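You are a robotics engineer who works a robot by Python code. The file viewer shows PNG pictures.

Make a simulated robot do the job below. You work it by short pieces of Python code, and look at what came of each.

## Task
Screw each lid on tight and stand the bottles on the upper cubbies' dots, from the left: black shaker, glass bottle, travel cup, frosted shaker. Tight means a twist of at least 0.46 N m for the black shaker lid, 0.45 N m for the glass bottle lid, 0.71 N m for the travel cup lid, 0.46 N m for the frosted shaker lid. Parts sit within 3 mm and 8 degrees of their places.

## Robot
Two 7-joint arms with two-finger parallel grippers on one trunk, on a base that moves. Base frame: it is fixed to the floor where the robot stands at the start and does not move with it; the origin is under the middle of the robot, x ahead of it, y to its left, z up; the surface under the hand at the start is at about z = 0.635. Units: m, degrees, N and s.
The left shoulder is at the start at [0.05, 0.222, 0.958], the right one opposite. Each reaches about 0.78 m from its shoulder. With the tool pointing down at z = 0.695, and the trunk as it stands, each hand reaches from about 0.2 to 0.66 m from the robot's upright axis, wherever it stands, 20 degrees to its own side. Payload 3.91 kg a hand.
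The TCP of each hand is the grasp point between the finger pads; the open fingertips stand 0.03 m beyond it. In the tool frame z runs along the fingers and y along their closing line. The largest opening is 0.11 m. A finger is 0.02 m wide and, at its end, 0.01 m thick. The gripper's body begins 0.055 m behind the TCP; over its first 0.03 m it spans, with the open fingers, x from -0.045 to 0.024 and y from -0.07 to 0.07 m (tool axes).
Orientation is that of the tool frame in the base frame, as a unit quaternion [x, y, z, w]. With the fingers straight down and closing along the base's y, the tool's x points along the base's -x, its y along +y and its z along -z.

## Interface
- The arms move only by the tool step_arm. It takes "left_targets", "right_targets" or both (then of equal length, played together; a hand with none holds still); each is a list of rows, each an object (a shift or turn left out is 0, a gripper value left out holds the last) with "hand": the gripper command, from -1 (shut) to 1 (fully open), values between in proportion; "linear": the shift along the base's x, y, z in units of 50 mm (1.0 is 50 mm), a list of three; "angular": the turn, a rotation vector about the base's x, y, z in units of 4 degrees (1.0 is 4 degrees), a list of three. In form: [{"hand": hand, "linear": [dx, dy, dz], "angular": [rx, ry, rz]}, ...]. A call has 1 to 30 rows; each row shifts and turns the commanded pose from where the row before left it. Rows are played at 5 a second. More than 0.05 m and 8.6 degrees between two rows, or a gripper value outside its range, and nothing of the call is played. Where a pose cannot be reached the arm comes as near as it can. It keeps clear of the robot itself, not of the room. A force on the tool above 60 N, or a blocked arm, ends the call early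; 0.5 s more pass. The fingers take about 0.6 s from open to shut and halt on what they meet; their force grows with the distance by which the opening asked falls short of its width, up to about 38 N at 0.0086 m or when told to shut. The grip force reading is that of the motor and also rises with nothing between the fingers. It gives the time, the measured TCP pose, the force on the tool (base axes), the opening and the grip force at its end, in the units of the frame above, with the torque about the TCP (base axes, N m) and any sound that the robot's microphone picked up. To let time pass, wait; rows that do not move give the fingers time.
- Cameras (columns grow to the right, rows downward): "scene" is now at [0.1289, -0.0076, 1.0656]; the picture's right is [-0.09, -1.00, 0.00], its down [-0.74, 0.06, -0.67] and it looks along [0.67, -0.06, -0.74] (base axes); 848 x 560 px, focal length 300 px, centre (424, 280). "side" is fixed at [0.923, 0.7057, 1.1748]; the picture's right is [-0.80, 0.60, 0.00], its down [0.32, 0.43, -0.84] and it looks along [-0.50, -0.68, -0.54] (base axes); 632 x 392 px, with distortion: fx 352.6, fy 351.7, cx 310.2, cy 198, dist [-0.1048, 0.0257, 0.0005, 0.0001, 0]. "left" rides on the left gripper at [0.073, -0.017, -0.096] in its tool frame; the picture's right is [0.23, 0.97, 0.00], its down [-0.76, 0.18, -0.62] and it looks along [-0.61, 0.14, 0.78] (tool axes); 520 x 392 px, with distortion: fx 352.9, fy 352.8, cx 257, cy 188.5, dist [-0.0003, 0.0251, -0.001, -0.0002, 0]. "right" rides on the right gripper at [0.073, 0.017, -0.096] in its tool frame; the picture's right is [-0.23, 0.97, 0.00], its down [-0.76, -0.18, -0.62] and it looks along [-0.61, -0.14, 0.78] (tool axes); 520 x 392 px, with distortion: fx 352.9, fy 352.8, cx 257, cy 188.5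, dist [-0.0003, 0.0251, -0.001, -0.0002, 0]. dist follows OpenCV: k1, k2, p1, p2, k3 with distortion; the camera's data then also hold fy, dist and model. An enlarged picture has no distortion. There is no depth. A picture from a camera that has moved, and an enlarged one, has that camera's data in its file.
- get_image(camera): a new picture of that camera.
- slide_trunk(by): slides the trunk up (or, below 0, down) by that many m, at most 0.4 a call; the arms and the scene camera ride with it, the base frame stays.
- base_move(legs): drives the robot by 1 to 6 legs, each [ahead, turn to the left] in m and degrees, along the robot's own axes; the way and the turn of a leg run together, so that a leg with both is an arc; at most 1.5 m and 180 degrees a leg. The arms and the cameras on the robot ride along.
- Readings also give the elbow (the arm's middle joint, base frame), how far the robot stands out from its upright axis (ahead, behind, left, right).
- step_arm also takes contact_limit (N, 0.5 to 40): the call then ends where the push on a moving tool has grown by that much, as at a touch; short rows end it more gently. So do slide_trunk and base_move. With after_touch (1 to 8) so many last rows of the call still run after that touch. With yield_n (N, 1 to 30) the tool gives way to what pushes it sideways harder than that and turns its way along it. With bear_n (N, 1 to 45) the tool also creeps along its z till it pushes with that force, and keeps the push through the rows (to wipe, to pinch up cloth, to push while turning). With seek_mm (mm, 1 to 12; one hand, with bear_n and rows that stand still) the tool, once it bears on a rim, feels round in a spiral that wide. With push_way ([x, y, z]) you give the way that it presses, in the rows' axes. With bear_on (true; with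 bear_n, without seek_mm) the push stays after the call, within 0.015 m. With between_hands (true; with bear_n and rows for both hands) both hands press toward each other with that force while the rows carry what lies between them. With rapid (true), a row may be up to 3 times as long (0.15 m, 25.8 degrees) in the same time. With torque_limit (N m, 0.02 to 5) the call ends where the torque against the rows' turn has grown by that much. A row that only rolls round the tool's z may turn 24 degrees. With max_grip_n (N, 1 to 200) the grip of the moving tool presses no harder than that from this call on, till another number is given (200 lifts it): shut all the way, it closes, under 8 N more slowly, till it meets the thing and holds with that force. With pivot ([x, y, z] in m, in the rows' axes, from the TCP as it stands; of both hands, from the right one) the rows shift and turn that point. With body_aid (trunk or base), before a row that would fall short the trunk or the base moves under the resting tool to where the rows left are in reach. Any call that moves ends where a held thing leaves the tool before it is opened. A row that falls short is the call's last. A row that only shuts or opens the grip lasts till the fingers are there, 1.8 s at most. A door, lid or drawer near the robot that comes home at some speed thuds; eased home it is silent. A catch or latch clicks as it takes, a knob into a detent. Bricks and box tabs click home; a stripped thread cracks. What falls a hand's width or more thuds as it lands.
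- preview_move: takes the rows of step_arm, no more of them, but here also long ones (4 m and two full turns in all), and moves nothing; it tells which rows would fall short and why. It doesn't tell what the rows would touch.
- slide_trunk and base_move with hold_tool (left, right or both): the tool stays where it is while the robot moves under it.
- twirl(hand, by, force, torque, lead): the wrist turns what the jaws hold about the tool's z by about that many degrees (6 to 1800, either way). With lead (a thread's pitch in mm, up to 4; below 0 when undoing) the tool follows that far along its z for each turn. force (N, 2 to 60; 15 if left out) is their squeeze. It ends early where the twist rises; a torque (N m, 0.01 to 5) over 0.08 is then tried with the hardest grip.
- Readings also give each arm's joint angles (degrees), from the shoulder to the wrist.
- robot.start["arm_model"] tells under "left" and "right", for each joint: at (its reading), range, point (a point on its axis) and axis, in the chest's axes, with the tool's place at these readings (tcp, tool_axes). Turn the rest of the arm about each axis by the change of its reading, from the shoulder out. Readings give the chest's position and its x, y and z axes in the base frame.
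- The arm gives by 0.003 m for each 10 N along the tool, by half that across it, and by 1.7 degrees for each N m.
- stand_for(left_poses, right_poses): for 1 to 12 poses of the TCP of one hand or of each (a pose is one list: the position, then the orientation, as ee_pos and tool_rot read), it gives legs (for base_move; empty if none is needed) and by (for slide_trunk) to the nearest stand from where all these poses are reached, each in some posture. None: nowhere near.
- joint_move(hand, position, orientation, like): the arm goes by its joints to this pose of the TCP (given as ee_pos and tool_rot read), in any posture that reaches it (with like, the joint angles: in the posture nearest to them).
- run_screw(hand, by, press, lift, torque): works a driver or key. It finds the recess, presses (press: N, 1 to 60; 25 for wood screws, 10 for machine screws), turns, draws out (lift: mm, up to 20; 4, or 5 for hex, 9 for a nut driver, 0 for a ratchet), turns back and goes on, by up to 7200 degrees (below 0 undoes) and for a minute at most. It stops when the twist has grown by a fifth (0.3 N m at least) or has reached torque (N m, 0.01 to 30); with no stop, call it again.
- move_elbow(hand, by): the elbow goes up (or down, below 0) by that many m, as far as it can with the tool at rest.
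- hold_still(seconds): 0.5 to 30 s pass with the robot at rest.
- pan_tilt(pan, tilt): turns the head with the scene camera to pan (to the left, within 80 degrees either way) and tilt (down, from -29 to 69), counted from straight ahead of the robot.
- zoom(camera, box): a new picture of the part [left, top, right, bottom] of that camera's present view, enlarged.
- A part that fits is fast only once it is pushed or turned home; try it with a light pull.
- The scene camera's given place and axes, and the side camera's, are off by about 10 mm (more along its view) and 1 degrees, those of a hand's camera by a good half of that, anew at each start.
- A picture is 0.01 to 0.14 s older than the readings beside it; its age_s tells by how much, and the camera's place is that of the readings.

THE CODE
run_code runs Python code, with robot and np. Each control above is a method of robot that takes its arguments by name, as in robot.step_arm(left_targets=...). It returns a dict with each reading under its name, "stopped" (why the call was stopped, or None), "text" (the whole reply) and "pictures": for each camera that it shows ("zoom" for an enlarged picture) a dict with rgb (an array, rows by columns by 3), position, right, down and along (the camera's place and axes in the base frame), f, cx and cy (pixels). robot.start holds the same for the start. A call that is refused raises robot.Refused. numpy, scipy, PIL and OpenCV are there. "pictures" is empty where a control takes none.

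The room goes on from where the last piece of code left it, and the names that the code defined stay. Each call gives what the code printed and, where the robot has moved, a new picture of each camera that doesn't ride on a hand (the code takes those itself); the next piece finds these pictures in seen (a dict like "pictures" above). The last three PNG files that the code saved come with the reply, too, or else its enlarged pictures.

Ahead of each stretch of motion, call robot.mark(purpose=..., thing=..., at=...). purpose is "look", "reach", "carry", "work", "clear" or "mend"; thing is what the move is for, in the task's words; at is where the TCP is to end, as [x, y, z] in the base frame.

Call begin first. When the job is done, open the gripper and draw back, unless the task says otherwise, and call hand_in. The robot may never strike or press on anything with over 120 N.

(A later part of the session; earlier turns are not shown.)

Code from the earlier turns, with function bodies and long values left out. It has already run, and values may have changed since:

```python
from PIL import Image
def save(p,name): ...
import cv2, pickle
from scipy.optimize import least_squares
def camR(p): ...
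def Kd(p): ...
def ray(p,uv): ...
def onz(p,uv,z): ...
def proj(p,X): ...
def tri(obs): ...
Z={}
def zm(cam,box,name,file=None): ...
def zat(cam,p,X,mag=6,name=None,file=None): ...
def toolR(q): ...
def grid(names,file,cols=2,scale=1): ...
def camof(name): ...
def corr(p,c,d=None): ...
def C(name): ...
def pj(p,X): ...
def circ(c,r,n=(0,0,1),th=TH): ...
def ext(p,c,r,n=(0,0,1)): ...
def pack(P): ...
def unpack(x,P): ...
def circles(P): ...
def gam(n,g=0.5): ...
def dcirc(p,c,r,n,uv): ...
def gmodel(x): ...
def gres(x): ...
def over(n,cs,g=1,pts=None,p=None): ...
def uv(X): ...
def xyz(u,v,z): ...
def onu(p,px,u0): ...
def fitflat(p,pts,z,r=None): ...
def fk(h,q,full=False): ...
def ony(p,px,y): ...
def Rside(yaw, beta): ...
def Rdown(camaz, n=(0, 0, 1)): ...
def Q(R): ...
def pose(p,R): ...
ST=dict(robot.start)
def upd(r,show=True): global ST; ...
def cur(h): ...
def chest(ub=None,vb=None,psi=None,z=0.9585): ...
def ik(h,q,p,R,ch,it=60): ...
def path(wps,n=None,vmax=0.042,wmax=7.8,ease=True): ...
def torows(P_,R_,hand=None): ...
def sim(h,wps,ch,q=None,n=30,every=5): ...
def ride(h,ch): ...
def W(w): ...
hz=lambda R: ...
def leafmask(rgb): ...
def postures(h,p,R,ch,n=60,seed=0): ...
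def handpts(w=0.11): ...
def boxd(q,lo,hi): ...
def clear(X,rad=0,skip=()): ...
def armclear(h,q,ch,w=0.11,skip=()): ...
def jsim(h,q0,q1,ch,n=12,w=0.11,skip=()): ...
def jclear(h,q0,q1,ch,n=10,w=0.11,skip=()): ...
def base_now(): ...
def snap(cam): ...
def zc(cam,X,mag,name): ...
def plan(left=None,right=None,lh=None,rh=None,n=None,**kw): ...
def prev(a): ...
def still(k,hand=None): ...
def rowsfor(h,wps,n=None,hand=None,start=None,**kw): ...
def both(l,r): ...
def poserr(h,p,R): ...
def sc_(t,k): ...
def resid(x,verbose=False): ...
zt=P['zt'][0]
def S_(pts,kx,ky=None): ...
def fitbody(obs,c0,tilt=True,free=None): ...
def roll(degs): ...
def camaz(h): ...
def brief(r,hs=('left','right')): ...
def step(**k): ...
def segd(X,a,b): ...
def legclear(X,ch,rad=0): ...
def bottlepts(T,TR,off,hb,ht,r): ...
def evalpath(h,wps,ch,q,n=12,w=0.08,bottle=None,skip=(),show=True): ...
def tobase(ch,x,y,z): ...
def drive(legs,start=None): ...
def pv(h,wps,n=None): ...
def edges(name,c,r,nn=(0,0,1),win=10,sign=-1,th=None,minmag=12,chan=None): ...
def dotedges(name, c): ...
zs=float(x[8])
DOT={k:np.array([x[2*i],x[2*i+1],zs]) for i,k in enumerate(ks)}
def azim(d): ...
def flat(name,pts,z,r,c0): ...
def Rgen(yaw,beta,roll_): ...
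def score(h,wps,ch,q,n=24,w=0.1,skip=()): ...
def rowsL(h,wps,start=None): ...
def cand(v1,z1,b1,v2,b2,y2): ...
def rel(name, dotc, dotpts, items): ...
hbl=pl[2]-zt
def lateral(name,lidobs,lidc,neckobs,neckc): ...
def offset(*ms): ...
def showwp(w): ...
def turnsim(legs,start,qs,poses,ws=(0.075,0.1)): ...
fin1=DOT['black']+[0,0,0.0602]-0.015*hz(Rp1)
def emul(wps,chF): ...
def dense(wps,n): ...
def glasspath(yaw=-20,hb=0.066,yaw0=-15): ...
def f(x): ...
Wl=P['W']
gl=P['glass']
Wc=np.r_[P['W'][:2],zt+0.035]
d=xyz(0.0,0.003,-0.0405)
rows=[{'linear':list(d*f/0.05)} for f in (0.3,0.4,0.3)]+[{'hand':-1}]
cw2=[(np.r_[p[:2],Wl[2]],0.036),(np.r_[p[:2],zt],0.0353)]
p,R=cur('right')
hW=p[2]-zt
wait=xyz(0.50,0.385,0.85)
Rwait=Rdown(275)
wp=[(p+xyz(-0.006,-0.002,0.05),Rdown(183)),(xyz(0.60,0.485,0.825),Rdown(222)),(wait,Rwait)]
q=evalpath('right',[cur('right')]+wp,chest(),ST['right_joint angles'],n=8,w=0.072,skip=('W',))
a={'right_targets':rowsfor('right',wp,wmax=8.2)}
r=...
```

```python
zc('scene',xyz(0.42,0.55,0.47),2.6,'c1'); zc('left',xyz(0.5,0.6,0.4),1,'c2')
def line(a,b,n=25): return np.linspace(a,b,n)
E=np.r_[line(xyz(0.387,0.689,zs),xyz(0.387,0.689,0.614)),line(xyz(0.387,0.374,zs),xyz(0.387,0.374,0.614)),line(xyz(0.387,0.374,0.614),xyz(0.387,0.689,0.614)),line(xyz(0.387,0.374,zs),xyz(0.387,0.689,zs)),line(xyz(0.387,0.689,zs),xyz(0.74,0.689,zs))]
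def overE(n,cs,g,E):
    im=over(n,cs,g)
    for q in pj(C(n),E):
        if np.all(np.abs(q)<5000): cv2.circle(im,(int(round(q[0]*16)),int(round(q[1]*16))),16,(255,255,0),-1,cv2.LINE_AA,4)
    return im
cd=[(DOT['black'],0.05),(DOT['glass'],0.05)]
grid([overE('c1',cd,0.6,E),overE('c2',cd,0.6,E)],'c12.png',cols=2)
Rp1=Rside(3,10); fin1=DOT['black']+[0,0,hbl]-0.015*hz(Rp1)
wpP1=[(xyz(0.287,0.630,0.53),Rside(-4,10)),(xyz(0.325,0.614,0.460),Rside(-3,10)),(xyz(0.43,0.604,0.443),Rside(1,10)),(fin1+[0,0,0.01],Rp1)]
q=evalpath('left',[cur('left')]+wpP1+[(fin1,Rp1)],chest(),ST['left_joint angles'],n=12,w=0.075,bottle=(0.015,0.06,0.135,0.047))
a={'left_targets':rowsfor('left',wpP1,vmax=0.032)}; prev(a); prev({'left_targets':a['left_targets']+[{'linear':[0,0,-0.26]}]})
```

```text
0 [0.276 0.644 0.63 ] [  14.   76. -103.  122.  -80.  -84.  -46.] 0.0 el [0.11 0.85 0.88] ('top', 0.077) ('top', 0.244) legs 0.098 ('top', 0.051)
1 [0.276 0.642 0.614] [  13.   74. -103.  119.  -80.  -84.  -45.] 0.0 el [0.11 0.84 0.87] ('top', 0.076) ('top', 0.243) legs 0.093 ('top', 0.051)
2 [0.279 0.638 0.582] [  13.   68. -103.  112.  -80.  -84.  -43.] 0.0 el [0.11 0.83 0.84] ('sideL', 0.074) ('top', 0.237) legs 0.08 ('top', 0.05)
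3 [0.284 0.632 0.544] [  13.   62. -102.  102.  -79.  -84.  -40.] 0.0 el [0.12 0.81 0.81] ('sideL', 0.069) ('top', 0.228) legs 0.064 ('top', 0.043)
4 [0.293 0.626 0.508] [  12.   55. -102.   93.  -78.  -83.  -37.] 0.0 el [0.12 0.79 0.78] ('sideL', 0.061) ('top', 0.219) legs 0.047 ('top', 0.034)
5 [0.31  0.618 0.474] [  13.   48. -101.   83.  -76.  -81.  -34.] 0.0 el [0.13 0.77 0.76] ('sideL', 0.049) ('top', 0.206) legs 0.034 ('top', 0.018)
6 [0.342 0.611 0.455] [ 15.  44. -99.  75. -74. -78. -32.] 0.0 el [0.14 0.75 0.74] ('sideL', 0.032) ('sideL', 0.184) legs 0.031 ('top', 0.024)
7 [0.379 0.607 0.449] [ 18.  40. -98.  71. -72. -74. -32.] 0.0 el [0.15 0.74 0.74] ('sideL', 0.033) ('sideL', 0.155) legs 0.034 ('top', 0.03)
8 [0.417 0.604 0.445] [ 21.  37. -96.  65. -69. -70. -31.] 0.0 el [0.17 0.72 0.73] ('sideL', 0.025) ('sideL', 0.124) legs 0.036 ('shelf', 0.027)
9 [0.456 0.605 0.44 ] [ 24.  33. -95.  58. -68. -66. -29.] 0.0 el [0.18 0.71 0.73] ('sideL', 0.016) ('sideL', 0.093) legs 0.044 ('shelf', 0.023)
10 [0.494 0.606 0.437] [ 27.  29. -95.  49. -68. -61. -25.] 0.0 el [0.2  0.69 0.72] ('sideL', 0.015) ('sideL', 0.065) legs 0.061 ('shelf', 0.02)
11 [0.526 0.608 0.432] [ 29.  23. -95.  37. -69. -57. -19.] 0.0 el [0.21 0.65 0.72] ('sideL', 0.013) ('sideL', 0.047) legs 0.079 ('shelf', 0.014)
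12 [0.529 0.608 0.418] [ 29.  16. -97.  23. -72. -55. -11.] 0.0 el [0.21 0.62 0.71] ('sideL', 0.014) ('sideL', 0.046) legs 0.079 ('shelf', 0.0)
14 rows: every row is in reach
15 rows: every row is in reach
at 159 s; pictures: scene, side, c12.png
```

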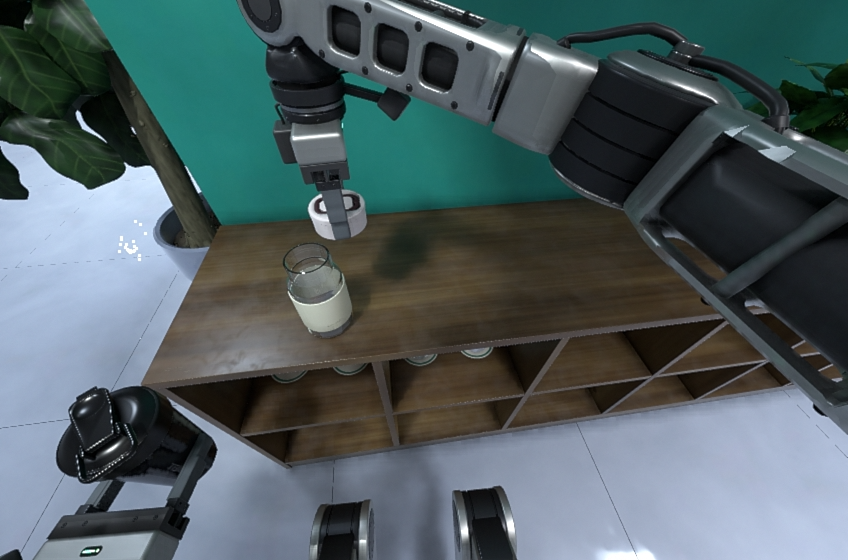

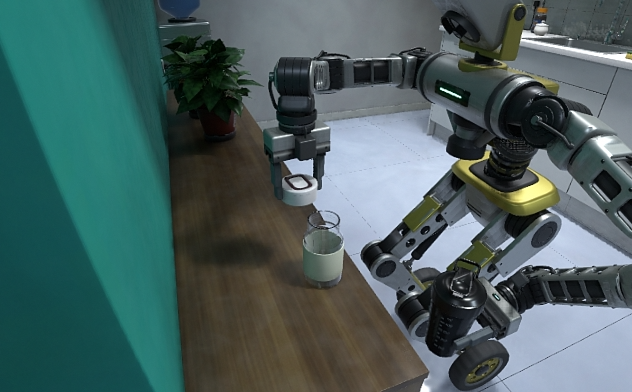

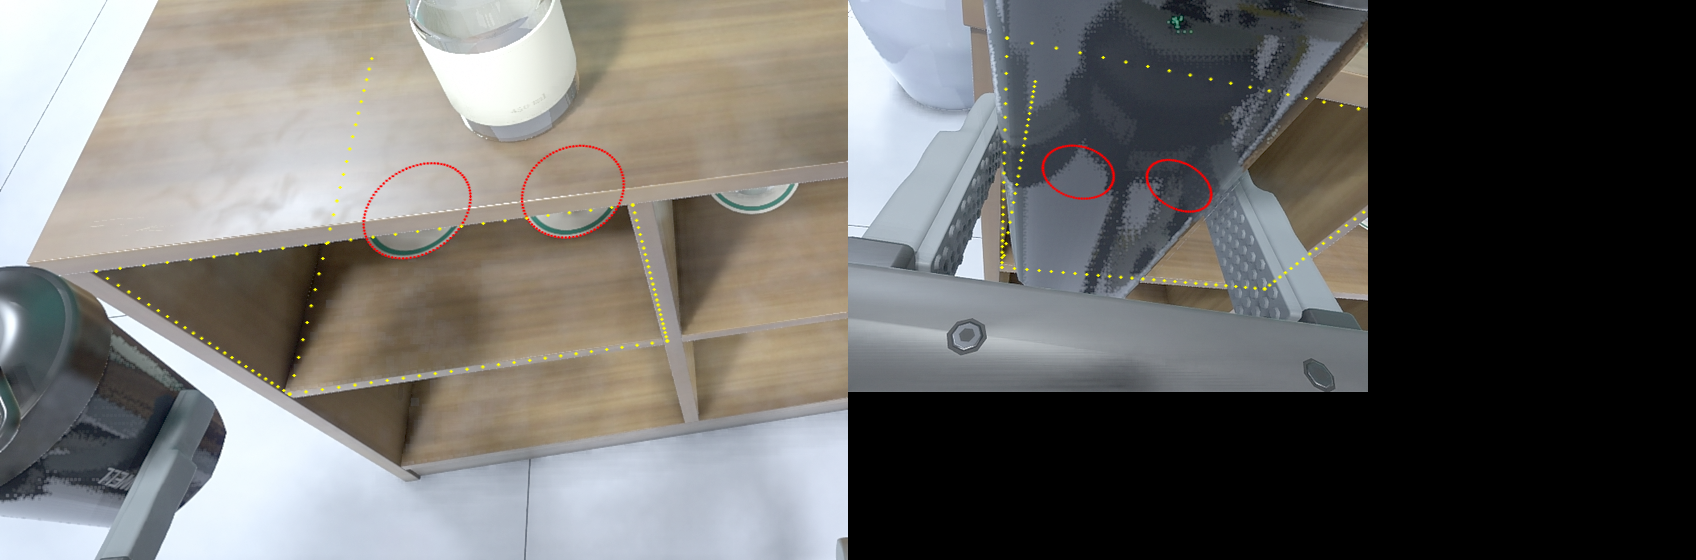

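```python
robot.mark(purpose='carry',thing='black shaker',at=fin1.tolist())
r=step(**a); print(poserr('left',fin1+[0,0,0.01],Rp1),base_now())
zc('left',DOT['black'],1,'c3'); zc('scene',DOT['black']+xyz(-0.06,0,0),4,'c4')
p,R=cur('left'); bc=p+0.015*hz(R)
cs=[(DOT['black'],0.05),(bc-[0,0,hbl],0.031)]
Image.fromarray(over('c3',cs,0.6)).resize((1560,1176),Image.LANCZOS).save('c3.png'); Image.fromarray(over('c4',cs,0.6)).save('c4.png')
```

```text
t 162.1 stopped: None
   left joints allow a turn about the tool's z of: [150.0, -190.0]
left uvz [0.5289 0.6093 0.4284] F [-0.3, 0.4, -1.2] Fm None T [-0.01, 0.02, 0.02] w 0.0743 g 38.6 
   q [28.9, 23.5, -92.9, 37.6, -70.1, -56.0, -20.4] camaz 2.8 z [ 0.983  0.053 -0.176] elbow [0.216 0.656 0.713]
right uvz [0.4991 0.3908 0.8497] F [-0.3, -0.8, -0.5] Fm None T [0.01, 0.0, 0.01] w 0.0713 g 38.1 
   q [92.5, -5.7, -76.3, 59.1, 85.1, -102.9, -34.3] camaz -83.9 z [ 0.002 -0.001 -1.   ] elbow [0.349 0.152 0.975]
(array([-0.5,  1.1,  0.6]), array([0.08, 0.13, 0.07])) (array([0.0134, 0.3425, 0.9602]), np.float64(-2.85))
at 162 s; pictures: scene, side, c3.png, c4.png
```

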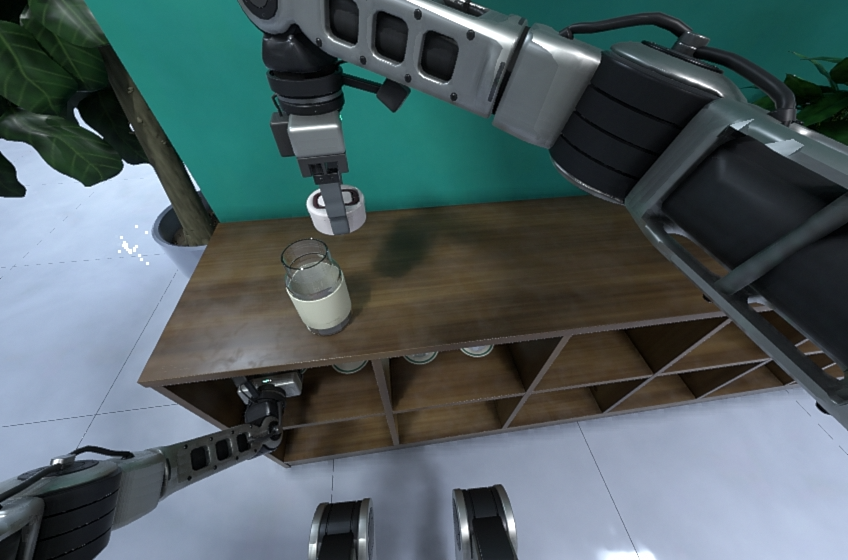

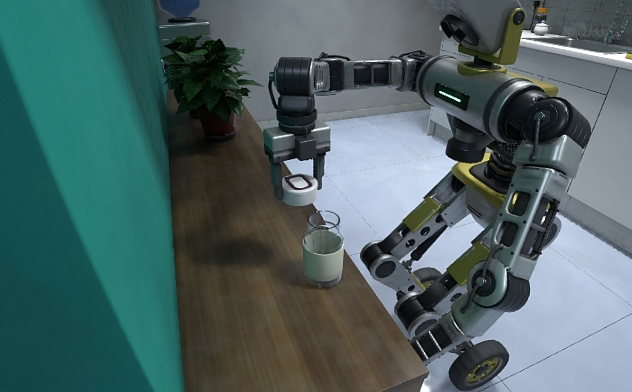

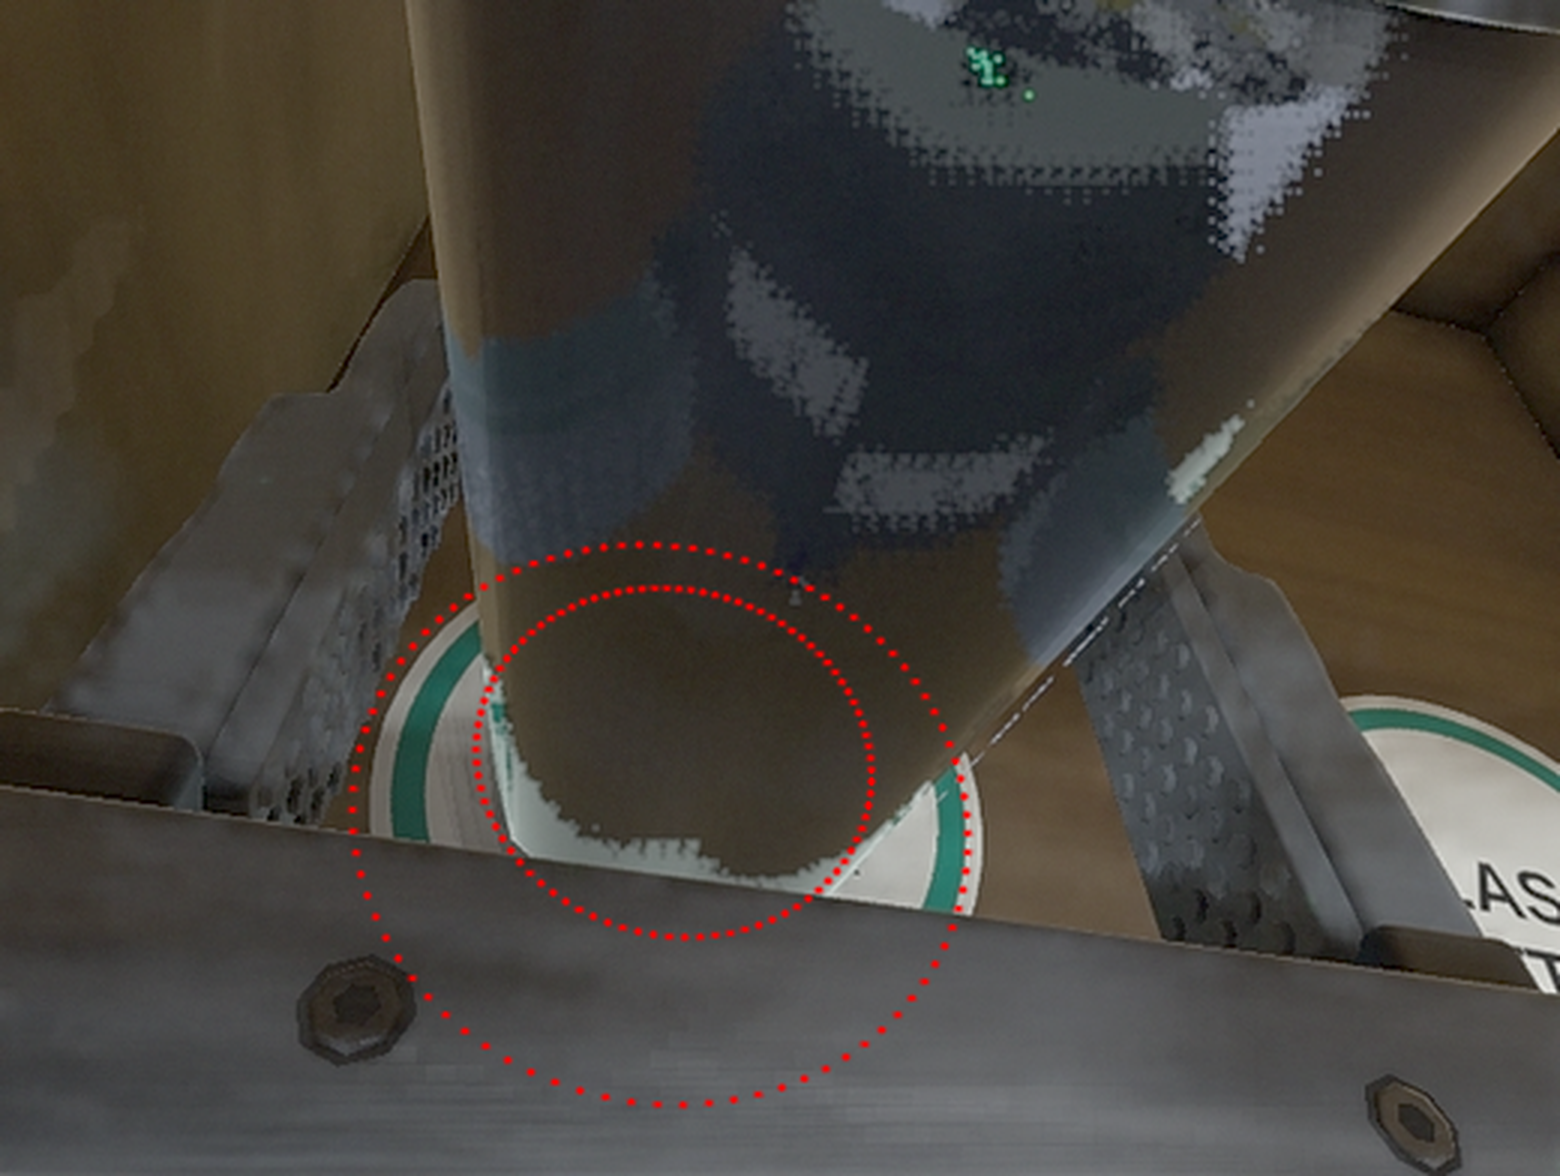

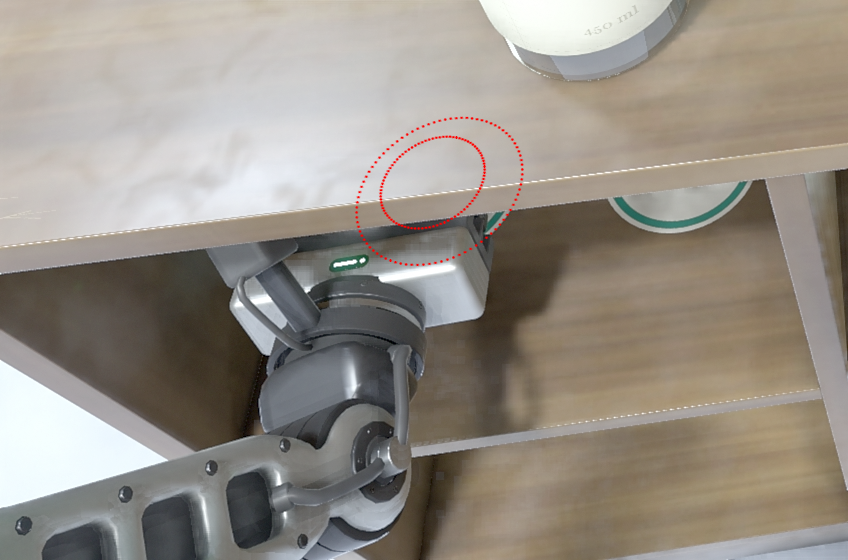

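```python
pc=C('c3'); k=3.0
def s3(pts): return [((x+0.5)/k-0.5,(y+0.5)/k-0.5) for x,y in pts]
dp=s3([(370,830),(372,770),(388,715),(420,655),(475,602),(968,758),(980,810),(984,860),(978,912)])
dc=flat('c3',dp,zs,0.05,DOT['black']); print('dot - nominal',uv(np.r_[dc,zs]-DOT['black'])*1000)
gp_=s3([(1340,700),(1400,696),(1470,712),(1555,757)]); dg=flat('c3',gp_,zs,0.05,DOT['glass']); print('glass dot - nominal',uv(np.r_[dg,zs]-DOT['glass'])*1000)
sil=s3([(405,0),(425,170),(440,290),(462,480),(482,640),(1558,132),(1400,305),(1200,510),(1040,668),(900,817)])
def conefit(pc,sil,foot,rfun,x0):
    def f(x):
        out=[]
        for u_ in sil:
            d=ray(pc,u_)[0]; o=pc['position']; t=np.linspace(0.03,0.25,1200); X=o+t[:,None]*d
            out.append((np.linalg.norm(X[:,:2]-x[:2],axis=1)-rfun(X[:,2]-foot,x)).min()*1000)
        return np.array(out)
    s=least_squares(f,x0,x_scale=0.01); return s
foot=bc[2]-hbl
for r6 in (0.0372,0.0378,0.0384):
    s=conefit(pc,sil,foot,lambda h,x:r6+x[2]*(h-0.06),[*bc[:2],0.03])
    print(r6,'axis-nominal',uv(np.r_[s.x[:2],bc[2]]-bc)*1000,'k',s.x[2].round(4),'r rim',(r6+s.x[2]*0.0935).round(4),s.fun.round(2),'dot-axis',uv(np.r_[dc-s.x[:2],0])*1000)
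```

```text
[0.5443 0.6064 0.3576] [0.2 0.3 0.1 0.9 0.9 0.2 0.  0.6 1.4]
dot - nominal [-0.0974 -2.6569  0.    ]
[0.5461 0.4544 0.3576] [-0.1  0.   0.3 -0.3]
glass dot - nominal [ 1.5082 -4.5138  0.    ]
0.0372 axis-nominal [ 2.6889 -3.4479  0.    ] k 0.0964 r rim 0.0462 [-0.4  -0.21 -0.13  0.24  0.49  0.06  0.41  0.24 -0.41 -0.32] dot-axis [-2.2448 -0.3086  0.    ]
0.0378 axis-nominal [ 3.9174 -3.6175  0.    ] k 0.0964 r rim 0.0468 [-0.41 -0.22 -0.13  0.24  0.5   0.06  0.42  0.24 -0.41 -0.32] dot-axis [-3.4733 -0.1389  0.    ]
0.0384 axis-nominal [ 5.1448 -3.7872  0.    ] k 0.0964 r rim 0.0474 [-0.41 -0.22 -0.13  0.24  0.51  0.06  0.43  0.25 -0.42 -0.32] dot-axis [-4.7006  0.0308  0.    ]
at 162 s; pictures: none, as the robot has not moved
```

```python
rows=[{'linear':list(xyz(-0.0012,-0.0002,-0.005)/0.05)},{'linear':[0,0,-0.08]},{'linear':[0,0,-0.05]},{'linear':[0,0,-0.04]}]
r=step(left_targets=rows,contact_limit=3); print(poserr('left',fin1,Rp1))
zc('left',DOT['black'],1,'c5'); p,R=cur('left'); bc=p+0.015*hz(R)
Image.fromarray(over('c5',[(DOT['black'],0.05)],0.6)).resize((1560,1176),Image.LANCZOS).save('c5.png')
```

```text
t 163.3 stopped: stopped in row 4 (left hand): the force on the tool changed by as much as was asked; the commanded pose now lies on the row's line, as far along as the tool got
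   left joints allow a turn about the tool's z of: [160.0, -190.0]
   stopped in row 4 (left hand): the force on the tool changed by as much as was asked; the commanded pose now lies on the row's line, as far along as the tool got
left uvz [0.5279 0.6073 0.42  ] F [0.0, -0.5, 0.2] Fm None T [-0.07, 0.01, -0.05] w 0.0743 g 37.7 
   q [28.5, 20.3, -93.6, 31.5, -71.6, -55.9, -16.7] camaz 3.1 z [ 0.984  0.054 -0.17 ] elbow [0.214 0.638 0.708]
right uvz [0.499  0.3908 0.8496] F [-0.3, -0.7, 0.3] Fm None T [0.02, 0.02, 0.03] w 0.0713 g 37.3 
   q [92.5, -5.7, -76.3, 59.1, 85.1, -102.9, -34.3] camaz -83.9 z [ 0.002 -0.001 -1.   ] elbow [0.349 0.152 0.975]
(array([-1.5, -1. ,  2.2]), array([-0.03, -0.18,  0.16]))
at 163 s; pictures: scene, side, c5.png
```

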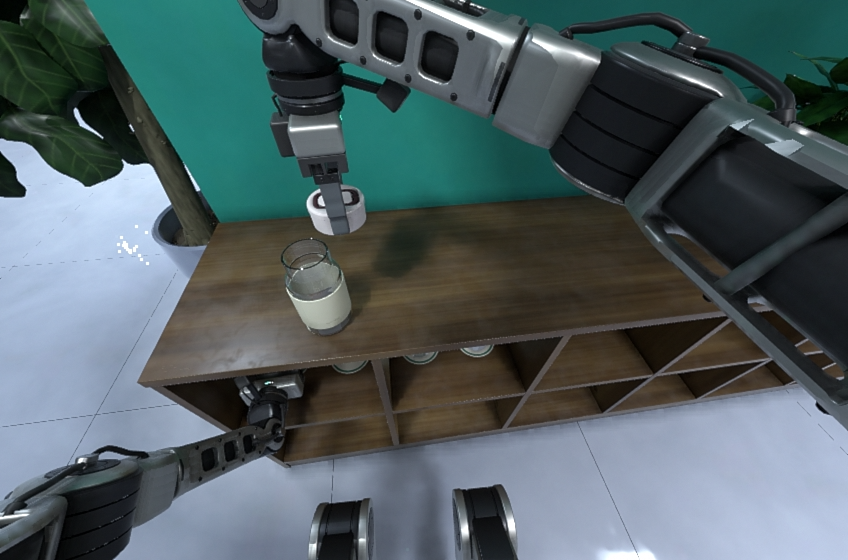

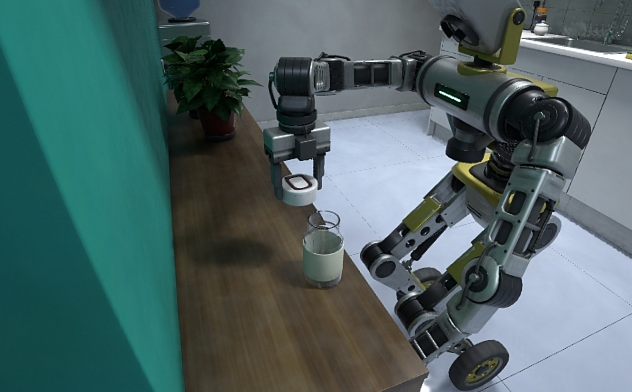

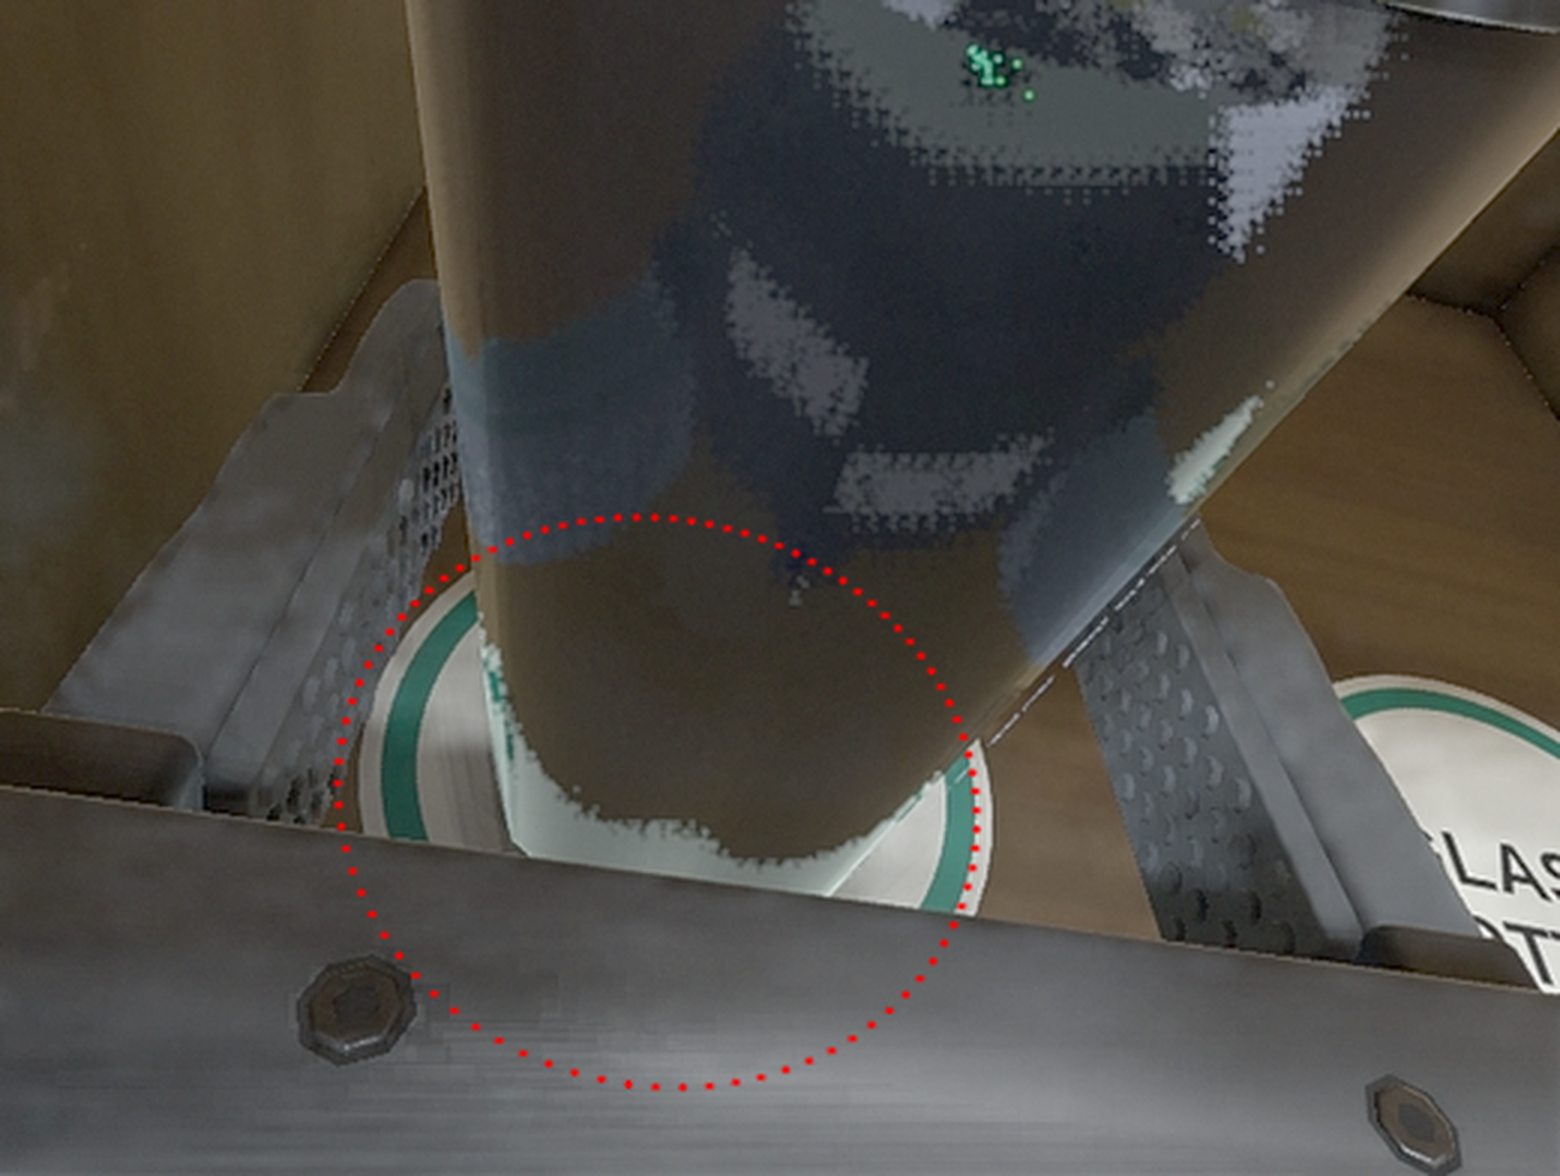

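```python
pc=C('c5'); foot=bc[2]-hbl
dp=s3([(364,830),(359,785),(368,715),(400,645),(440,598),(472,572),(978,742),(990,790),(992,840),(976,912)])
for zz in (zs,foot):
    dc=flat('c5',dp,zz,0.05,DOT['black'])
    s=conefit(pc,sil,foot,lambda h,x:0.0368+x[2]*(h-0.06),[*bc[:2],0.09])
    print('dot-axis',uv(np.r_[dc-s.x[:2],0])*1000,'axis-nom',uv(np.r_[s.x[:2]-bc[:2],0])*1000,'k',s.x[2])
g=least_squares(lambda y:dcirc(pc,y,0.05,(0,0,1),dp),DOT['black'],x_scale=0.01); print('free z',uv(g.x),g.fun.round(1))
```

```text
[0.5449 0.6062 0.3576] [-0.3 -0.1 -0.1 -0.1 -0.2 -0.1 -0.6 -0.2 -0.1 -0.1]
dot-axis [-0.7652  0.7544  0.    ] axis-nom [ 2.7196 -2.641   0.    ] k 0.09901056665099661
[0.5442 0.6062 0.3598] [-0.9 -1.  -1.2 -1.5 -1.7 -1.6 -2.5 -2.1 -1.9 -1.7]
dot-axis [-1.4846  0.7282  0.    ] axis-nom [ 2.7196 -2.641   0.    ] k 0.09901056665099661
free z [0.545  0.6062 0.3573] [-0.1  0.   0.   0.   0.   0.1 -0.4  0.   0.2  0.1]
at 163 s; pictures: none, as the robot has not moved
```

```python
zc('scene',gl[:3]-[0,0,0.06],4.5,'g1'); zc('side',gl[:3]-[0,0,0.06],4.2,'g2')
cg=[(gl[:3],gl[3]),(np.r_[gl[:2],zt],0.038),(np.r_[gl[:2],zt+0.092],0.041),(np.r_[gl[:2],zt+0.022],0.041)]
Image.fromarray(over('g1',cg,0.8)).resize((1696,1120),Image.LANCZOS).save('g1.png')
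Image.fromarray(over('g2',cg,0.8)).resize((1264,2*Z['g2']['rgb'].shape[0]),Image.LANCZOS).save('g2.png')
```

```text
at 163 s; pictures: g1.png, g2.png
```

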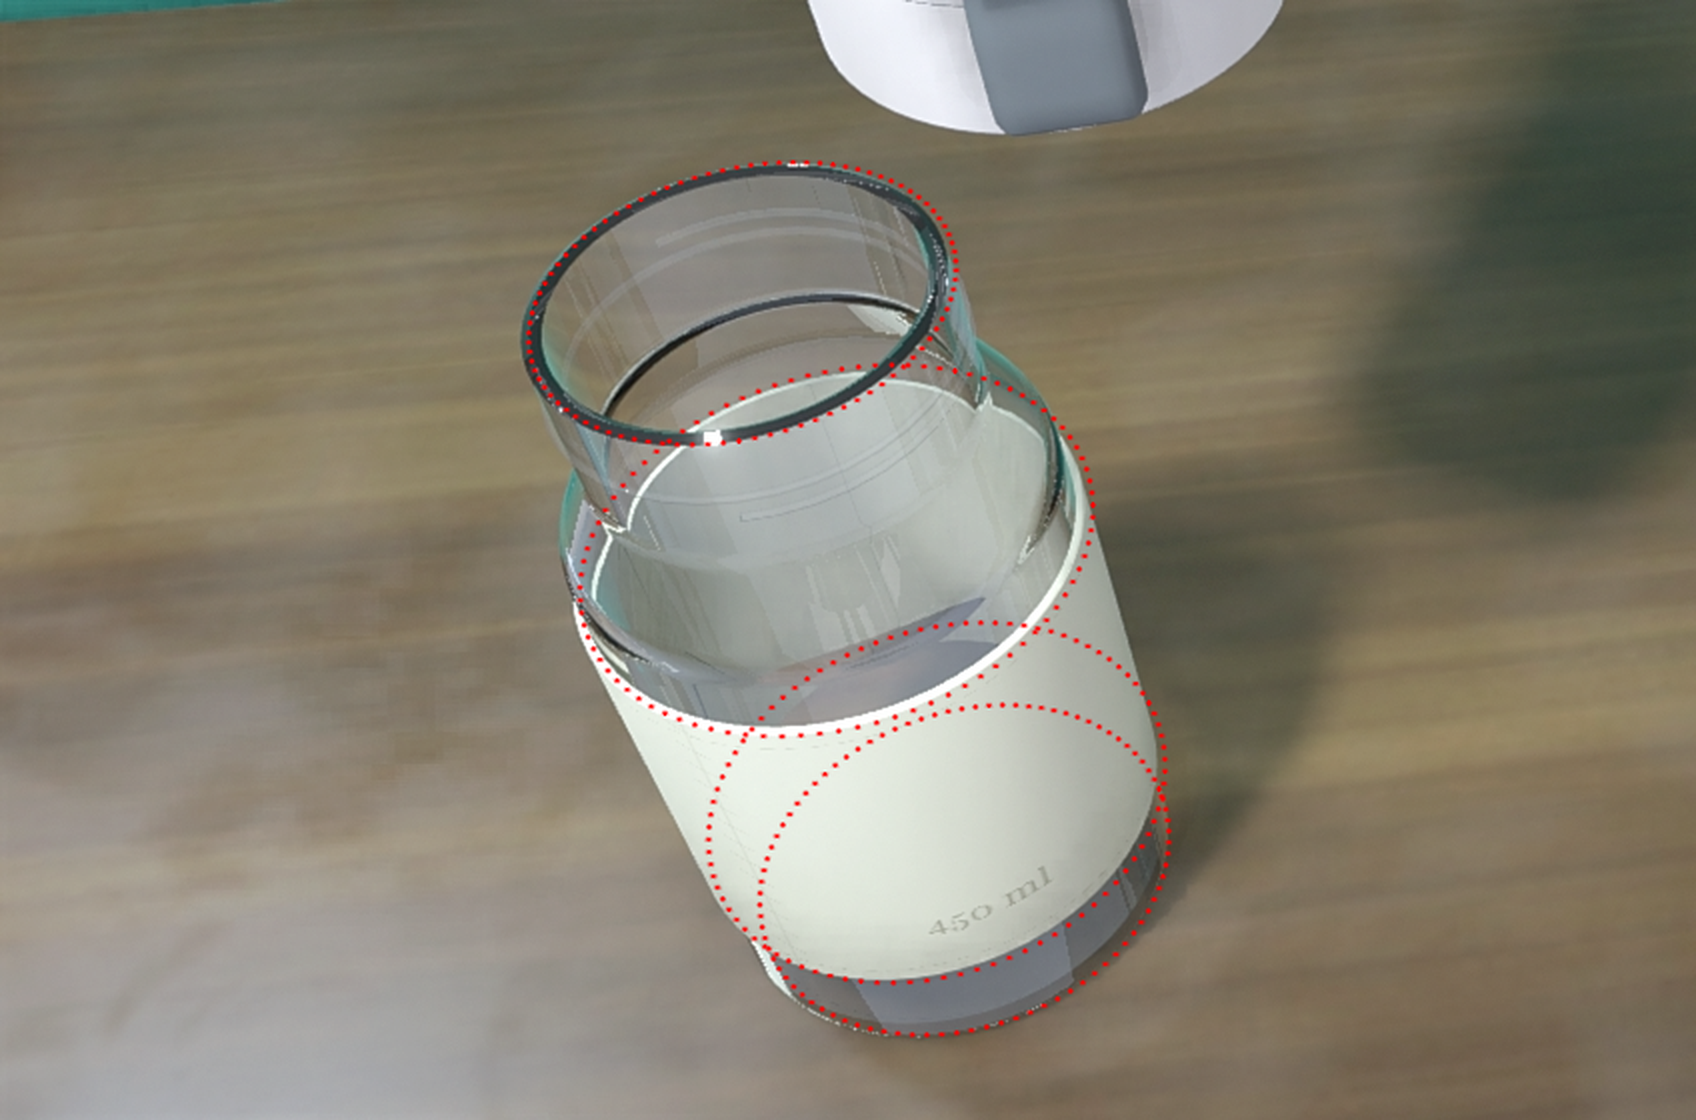

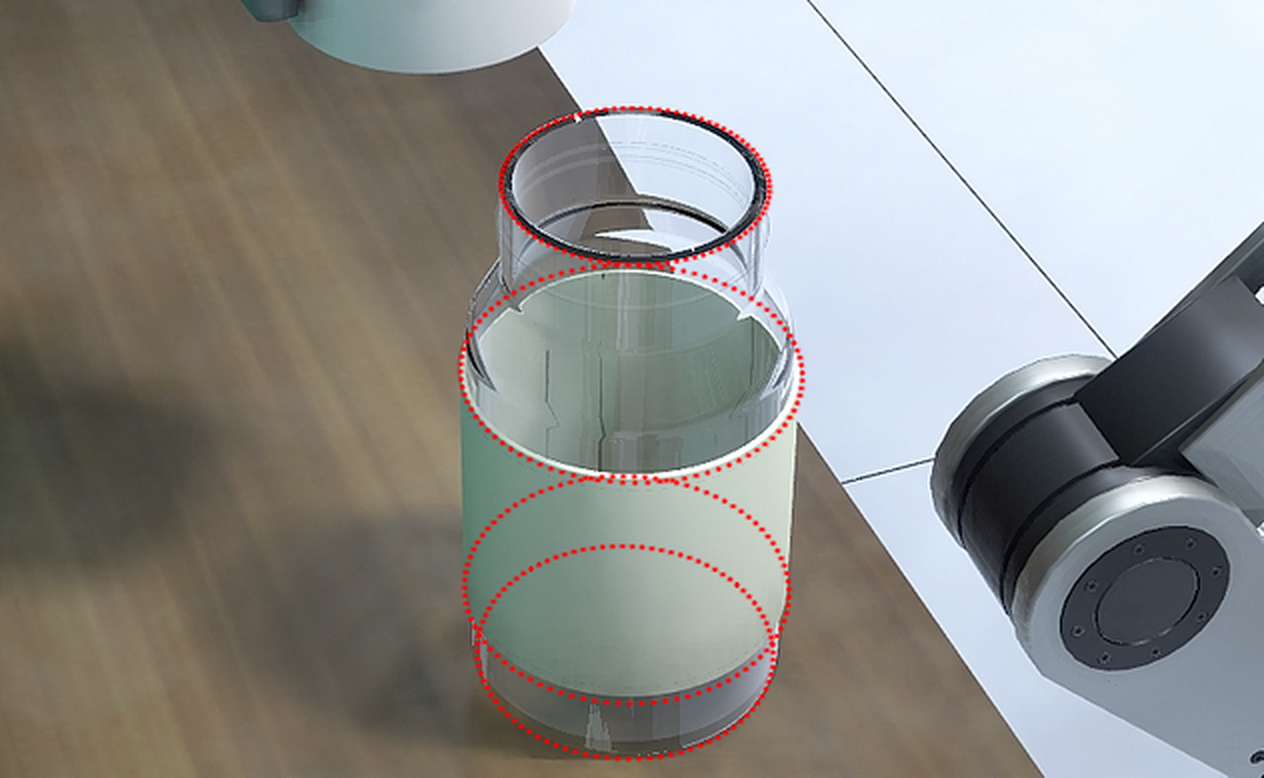

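```python
p,R=cur('left')
bk=xyz(0.425,0.602,0.442); Rbk=Rside(1,10)
wp=[(p-0.045*hz(R)+[0,0,0.006],R),(bk,Rbk)]
a={'left_targets':[{'hand':W(0.093)}]+rowsfor('left',wp,vmax=0.032)}
if 'every row is in reach' in prev(a):
    robot.mark(purpose='clear',thing='black shaker',at=bk.tolist())
    r=step(**a)
    zc('left',DOT['black'],1,'c6'); zc('left',DOT['black']+[0,0,0.01],2.2,'c7')
    cs=[(DOT['black'],0.05),(DOT['glass'],0.05)]
    Image.fromarray(over('c6',cs,0.6)).save('c6.png'); Image.fromarray(gam('c7',0.6)).resize((1560,3*Z['c7']['rgb'].shape[0]),Image.LANCZOS).save('c7.png')
```

```text
6 rows: every row is in reach
t 165.1 stopped: None
   left joints allow a turn about the tool's z of: [140.0, -200.0]
left uvz [0.4254 0.6031 0.4417] F [-0.2, -0.2, 0.3] Fm None T [-0.02, 0.02, -0.01] w 0.093 g 0.1 
   q [19.6, 37.6, -92.3, 66.4, -70.3, -68.1, -32.5] camaz 0.6 z [ 0.984  0.018 -0.18 ] elbow [0.164 0.725 0.729]
right uvz [0.499  0.3907 0.8496] F [0.3, 0.0, -1.4] Fm None T [-0.02, 0.0, 0.01] w 0.0713 g 38.3 
   q [92.5, -5.7, -76.3, 59.1, 85.1, -102.9, -34.3] camaz -83.9 z [ 0.002 -0.001 -1.   ] elbow [0.349 0.152 0.975]
at 165 s; pictures: scene, side, c6.png, c7.png
```

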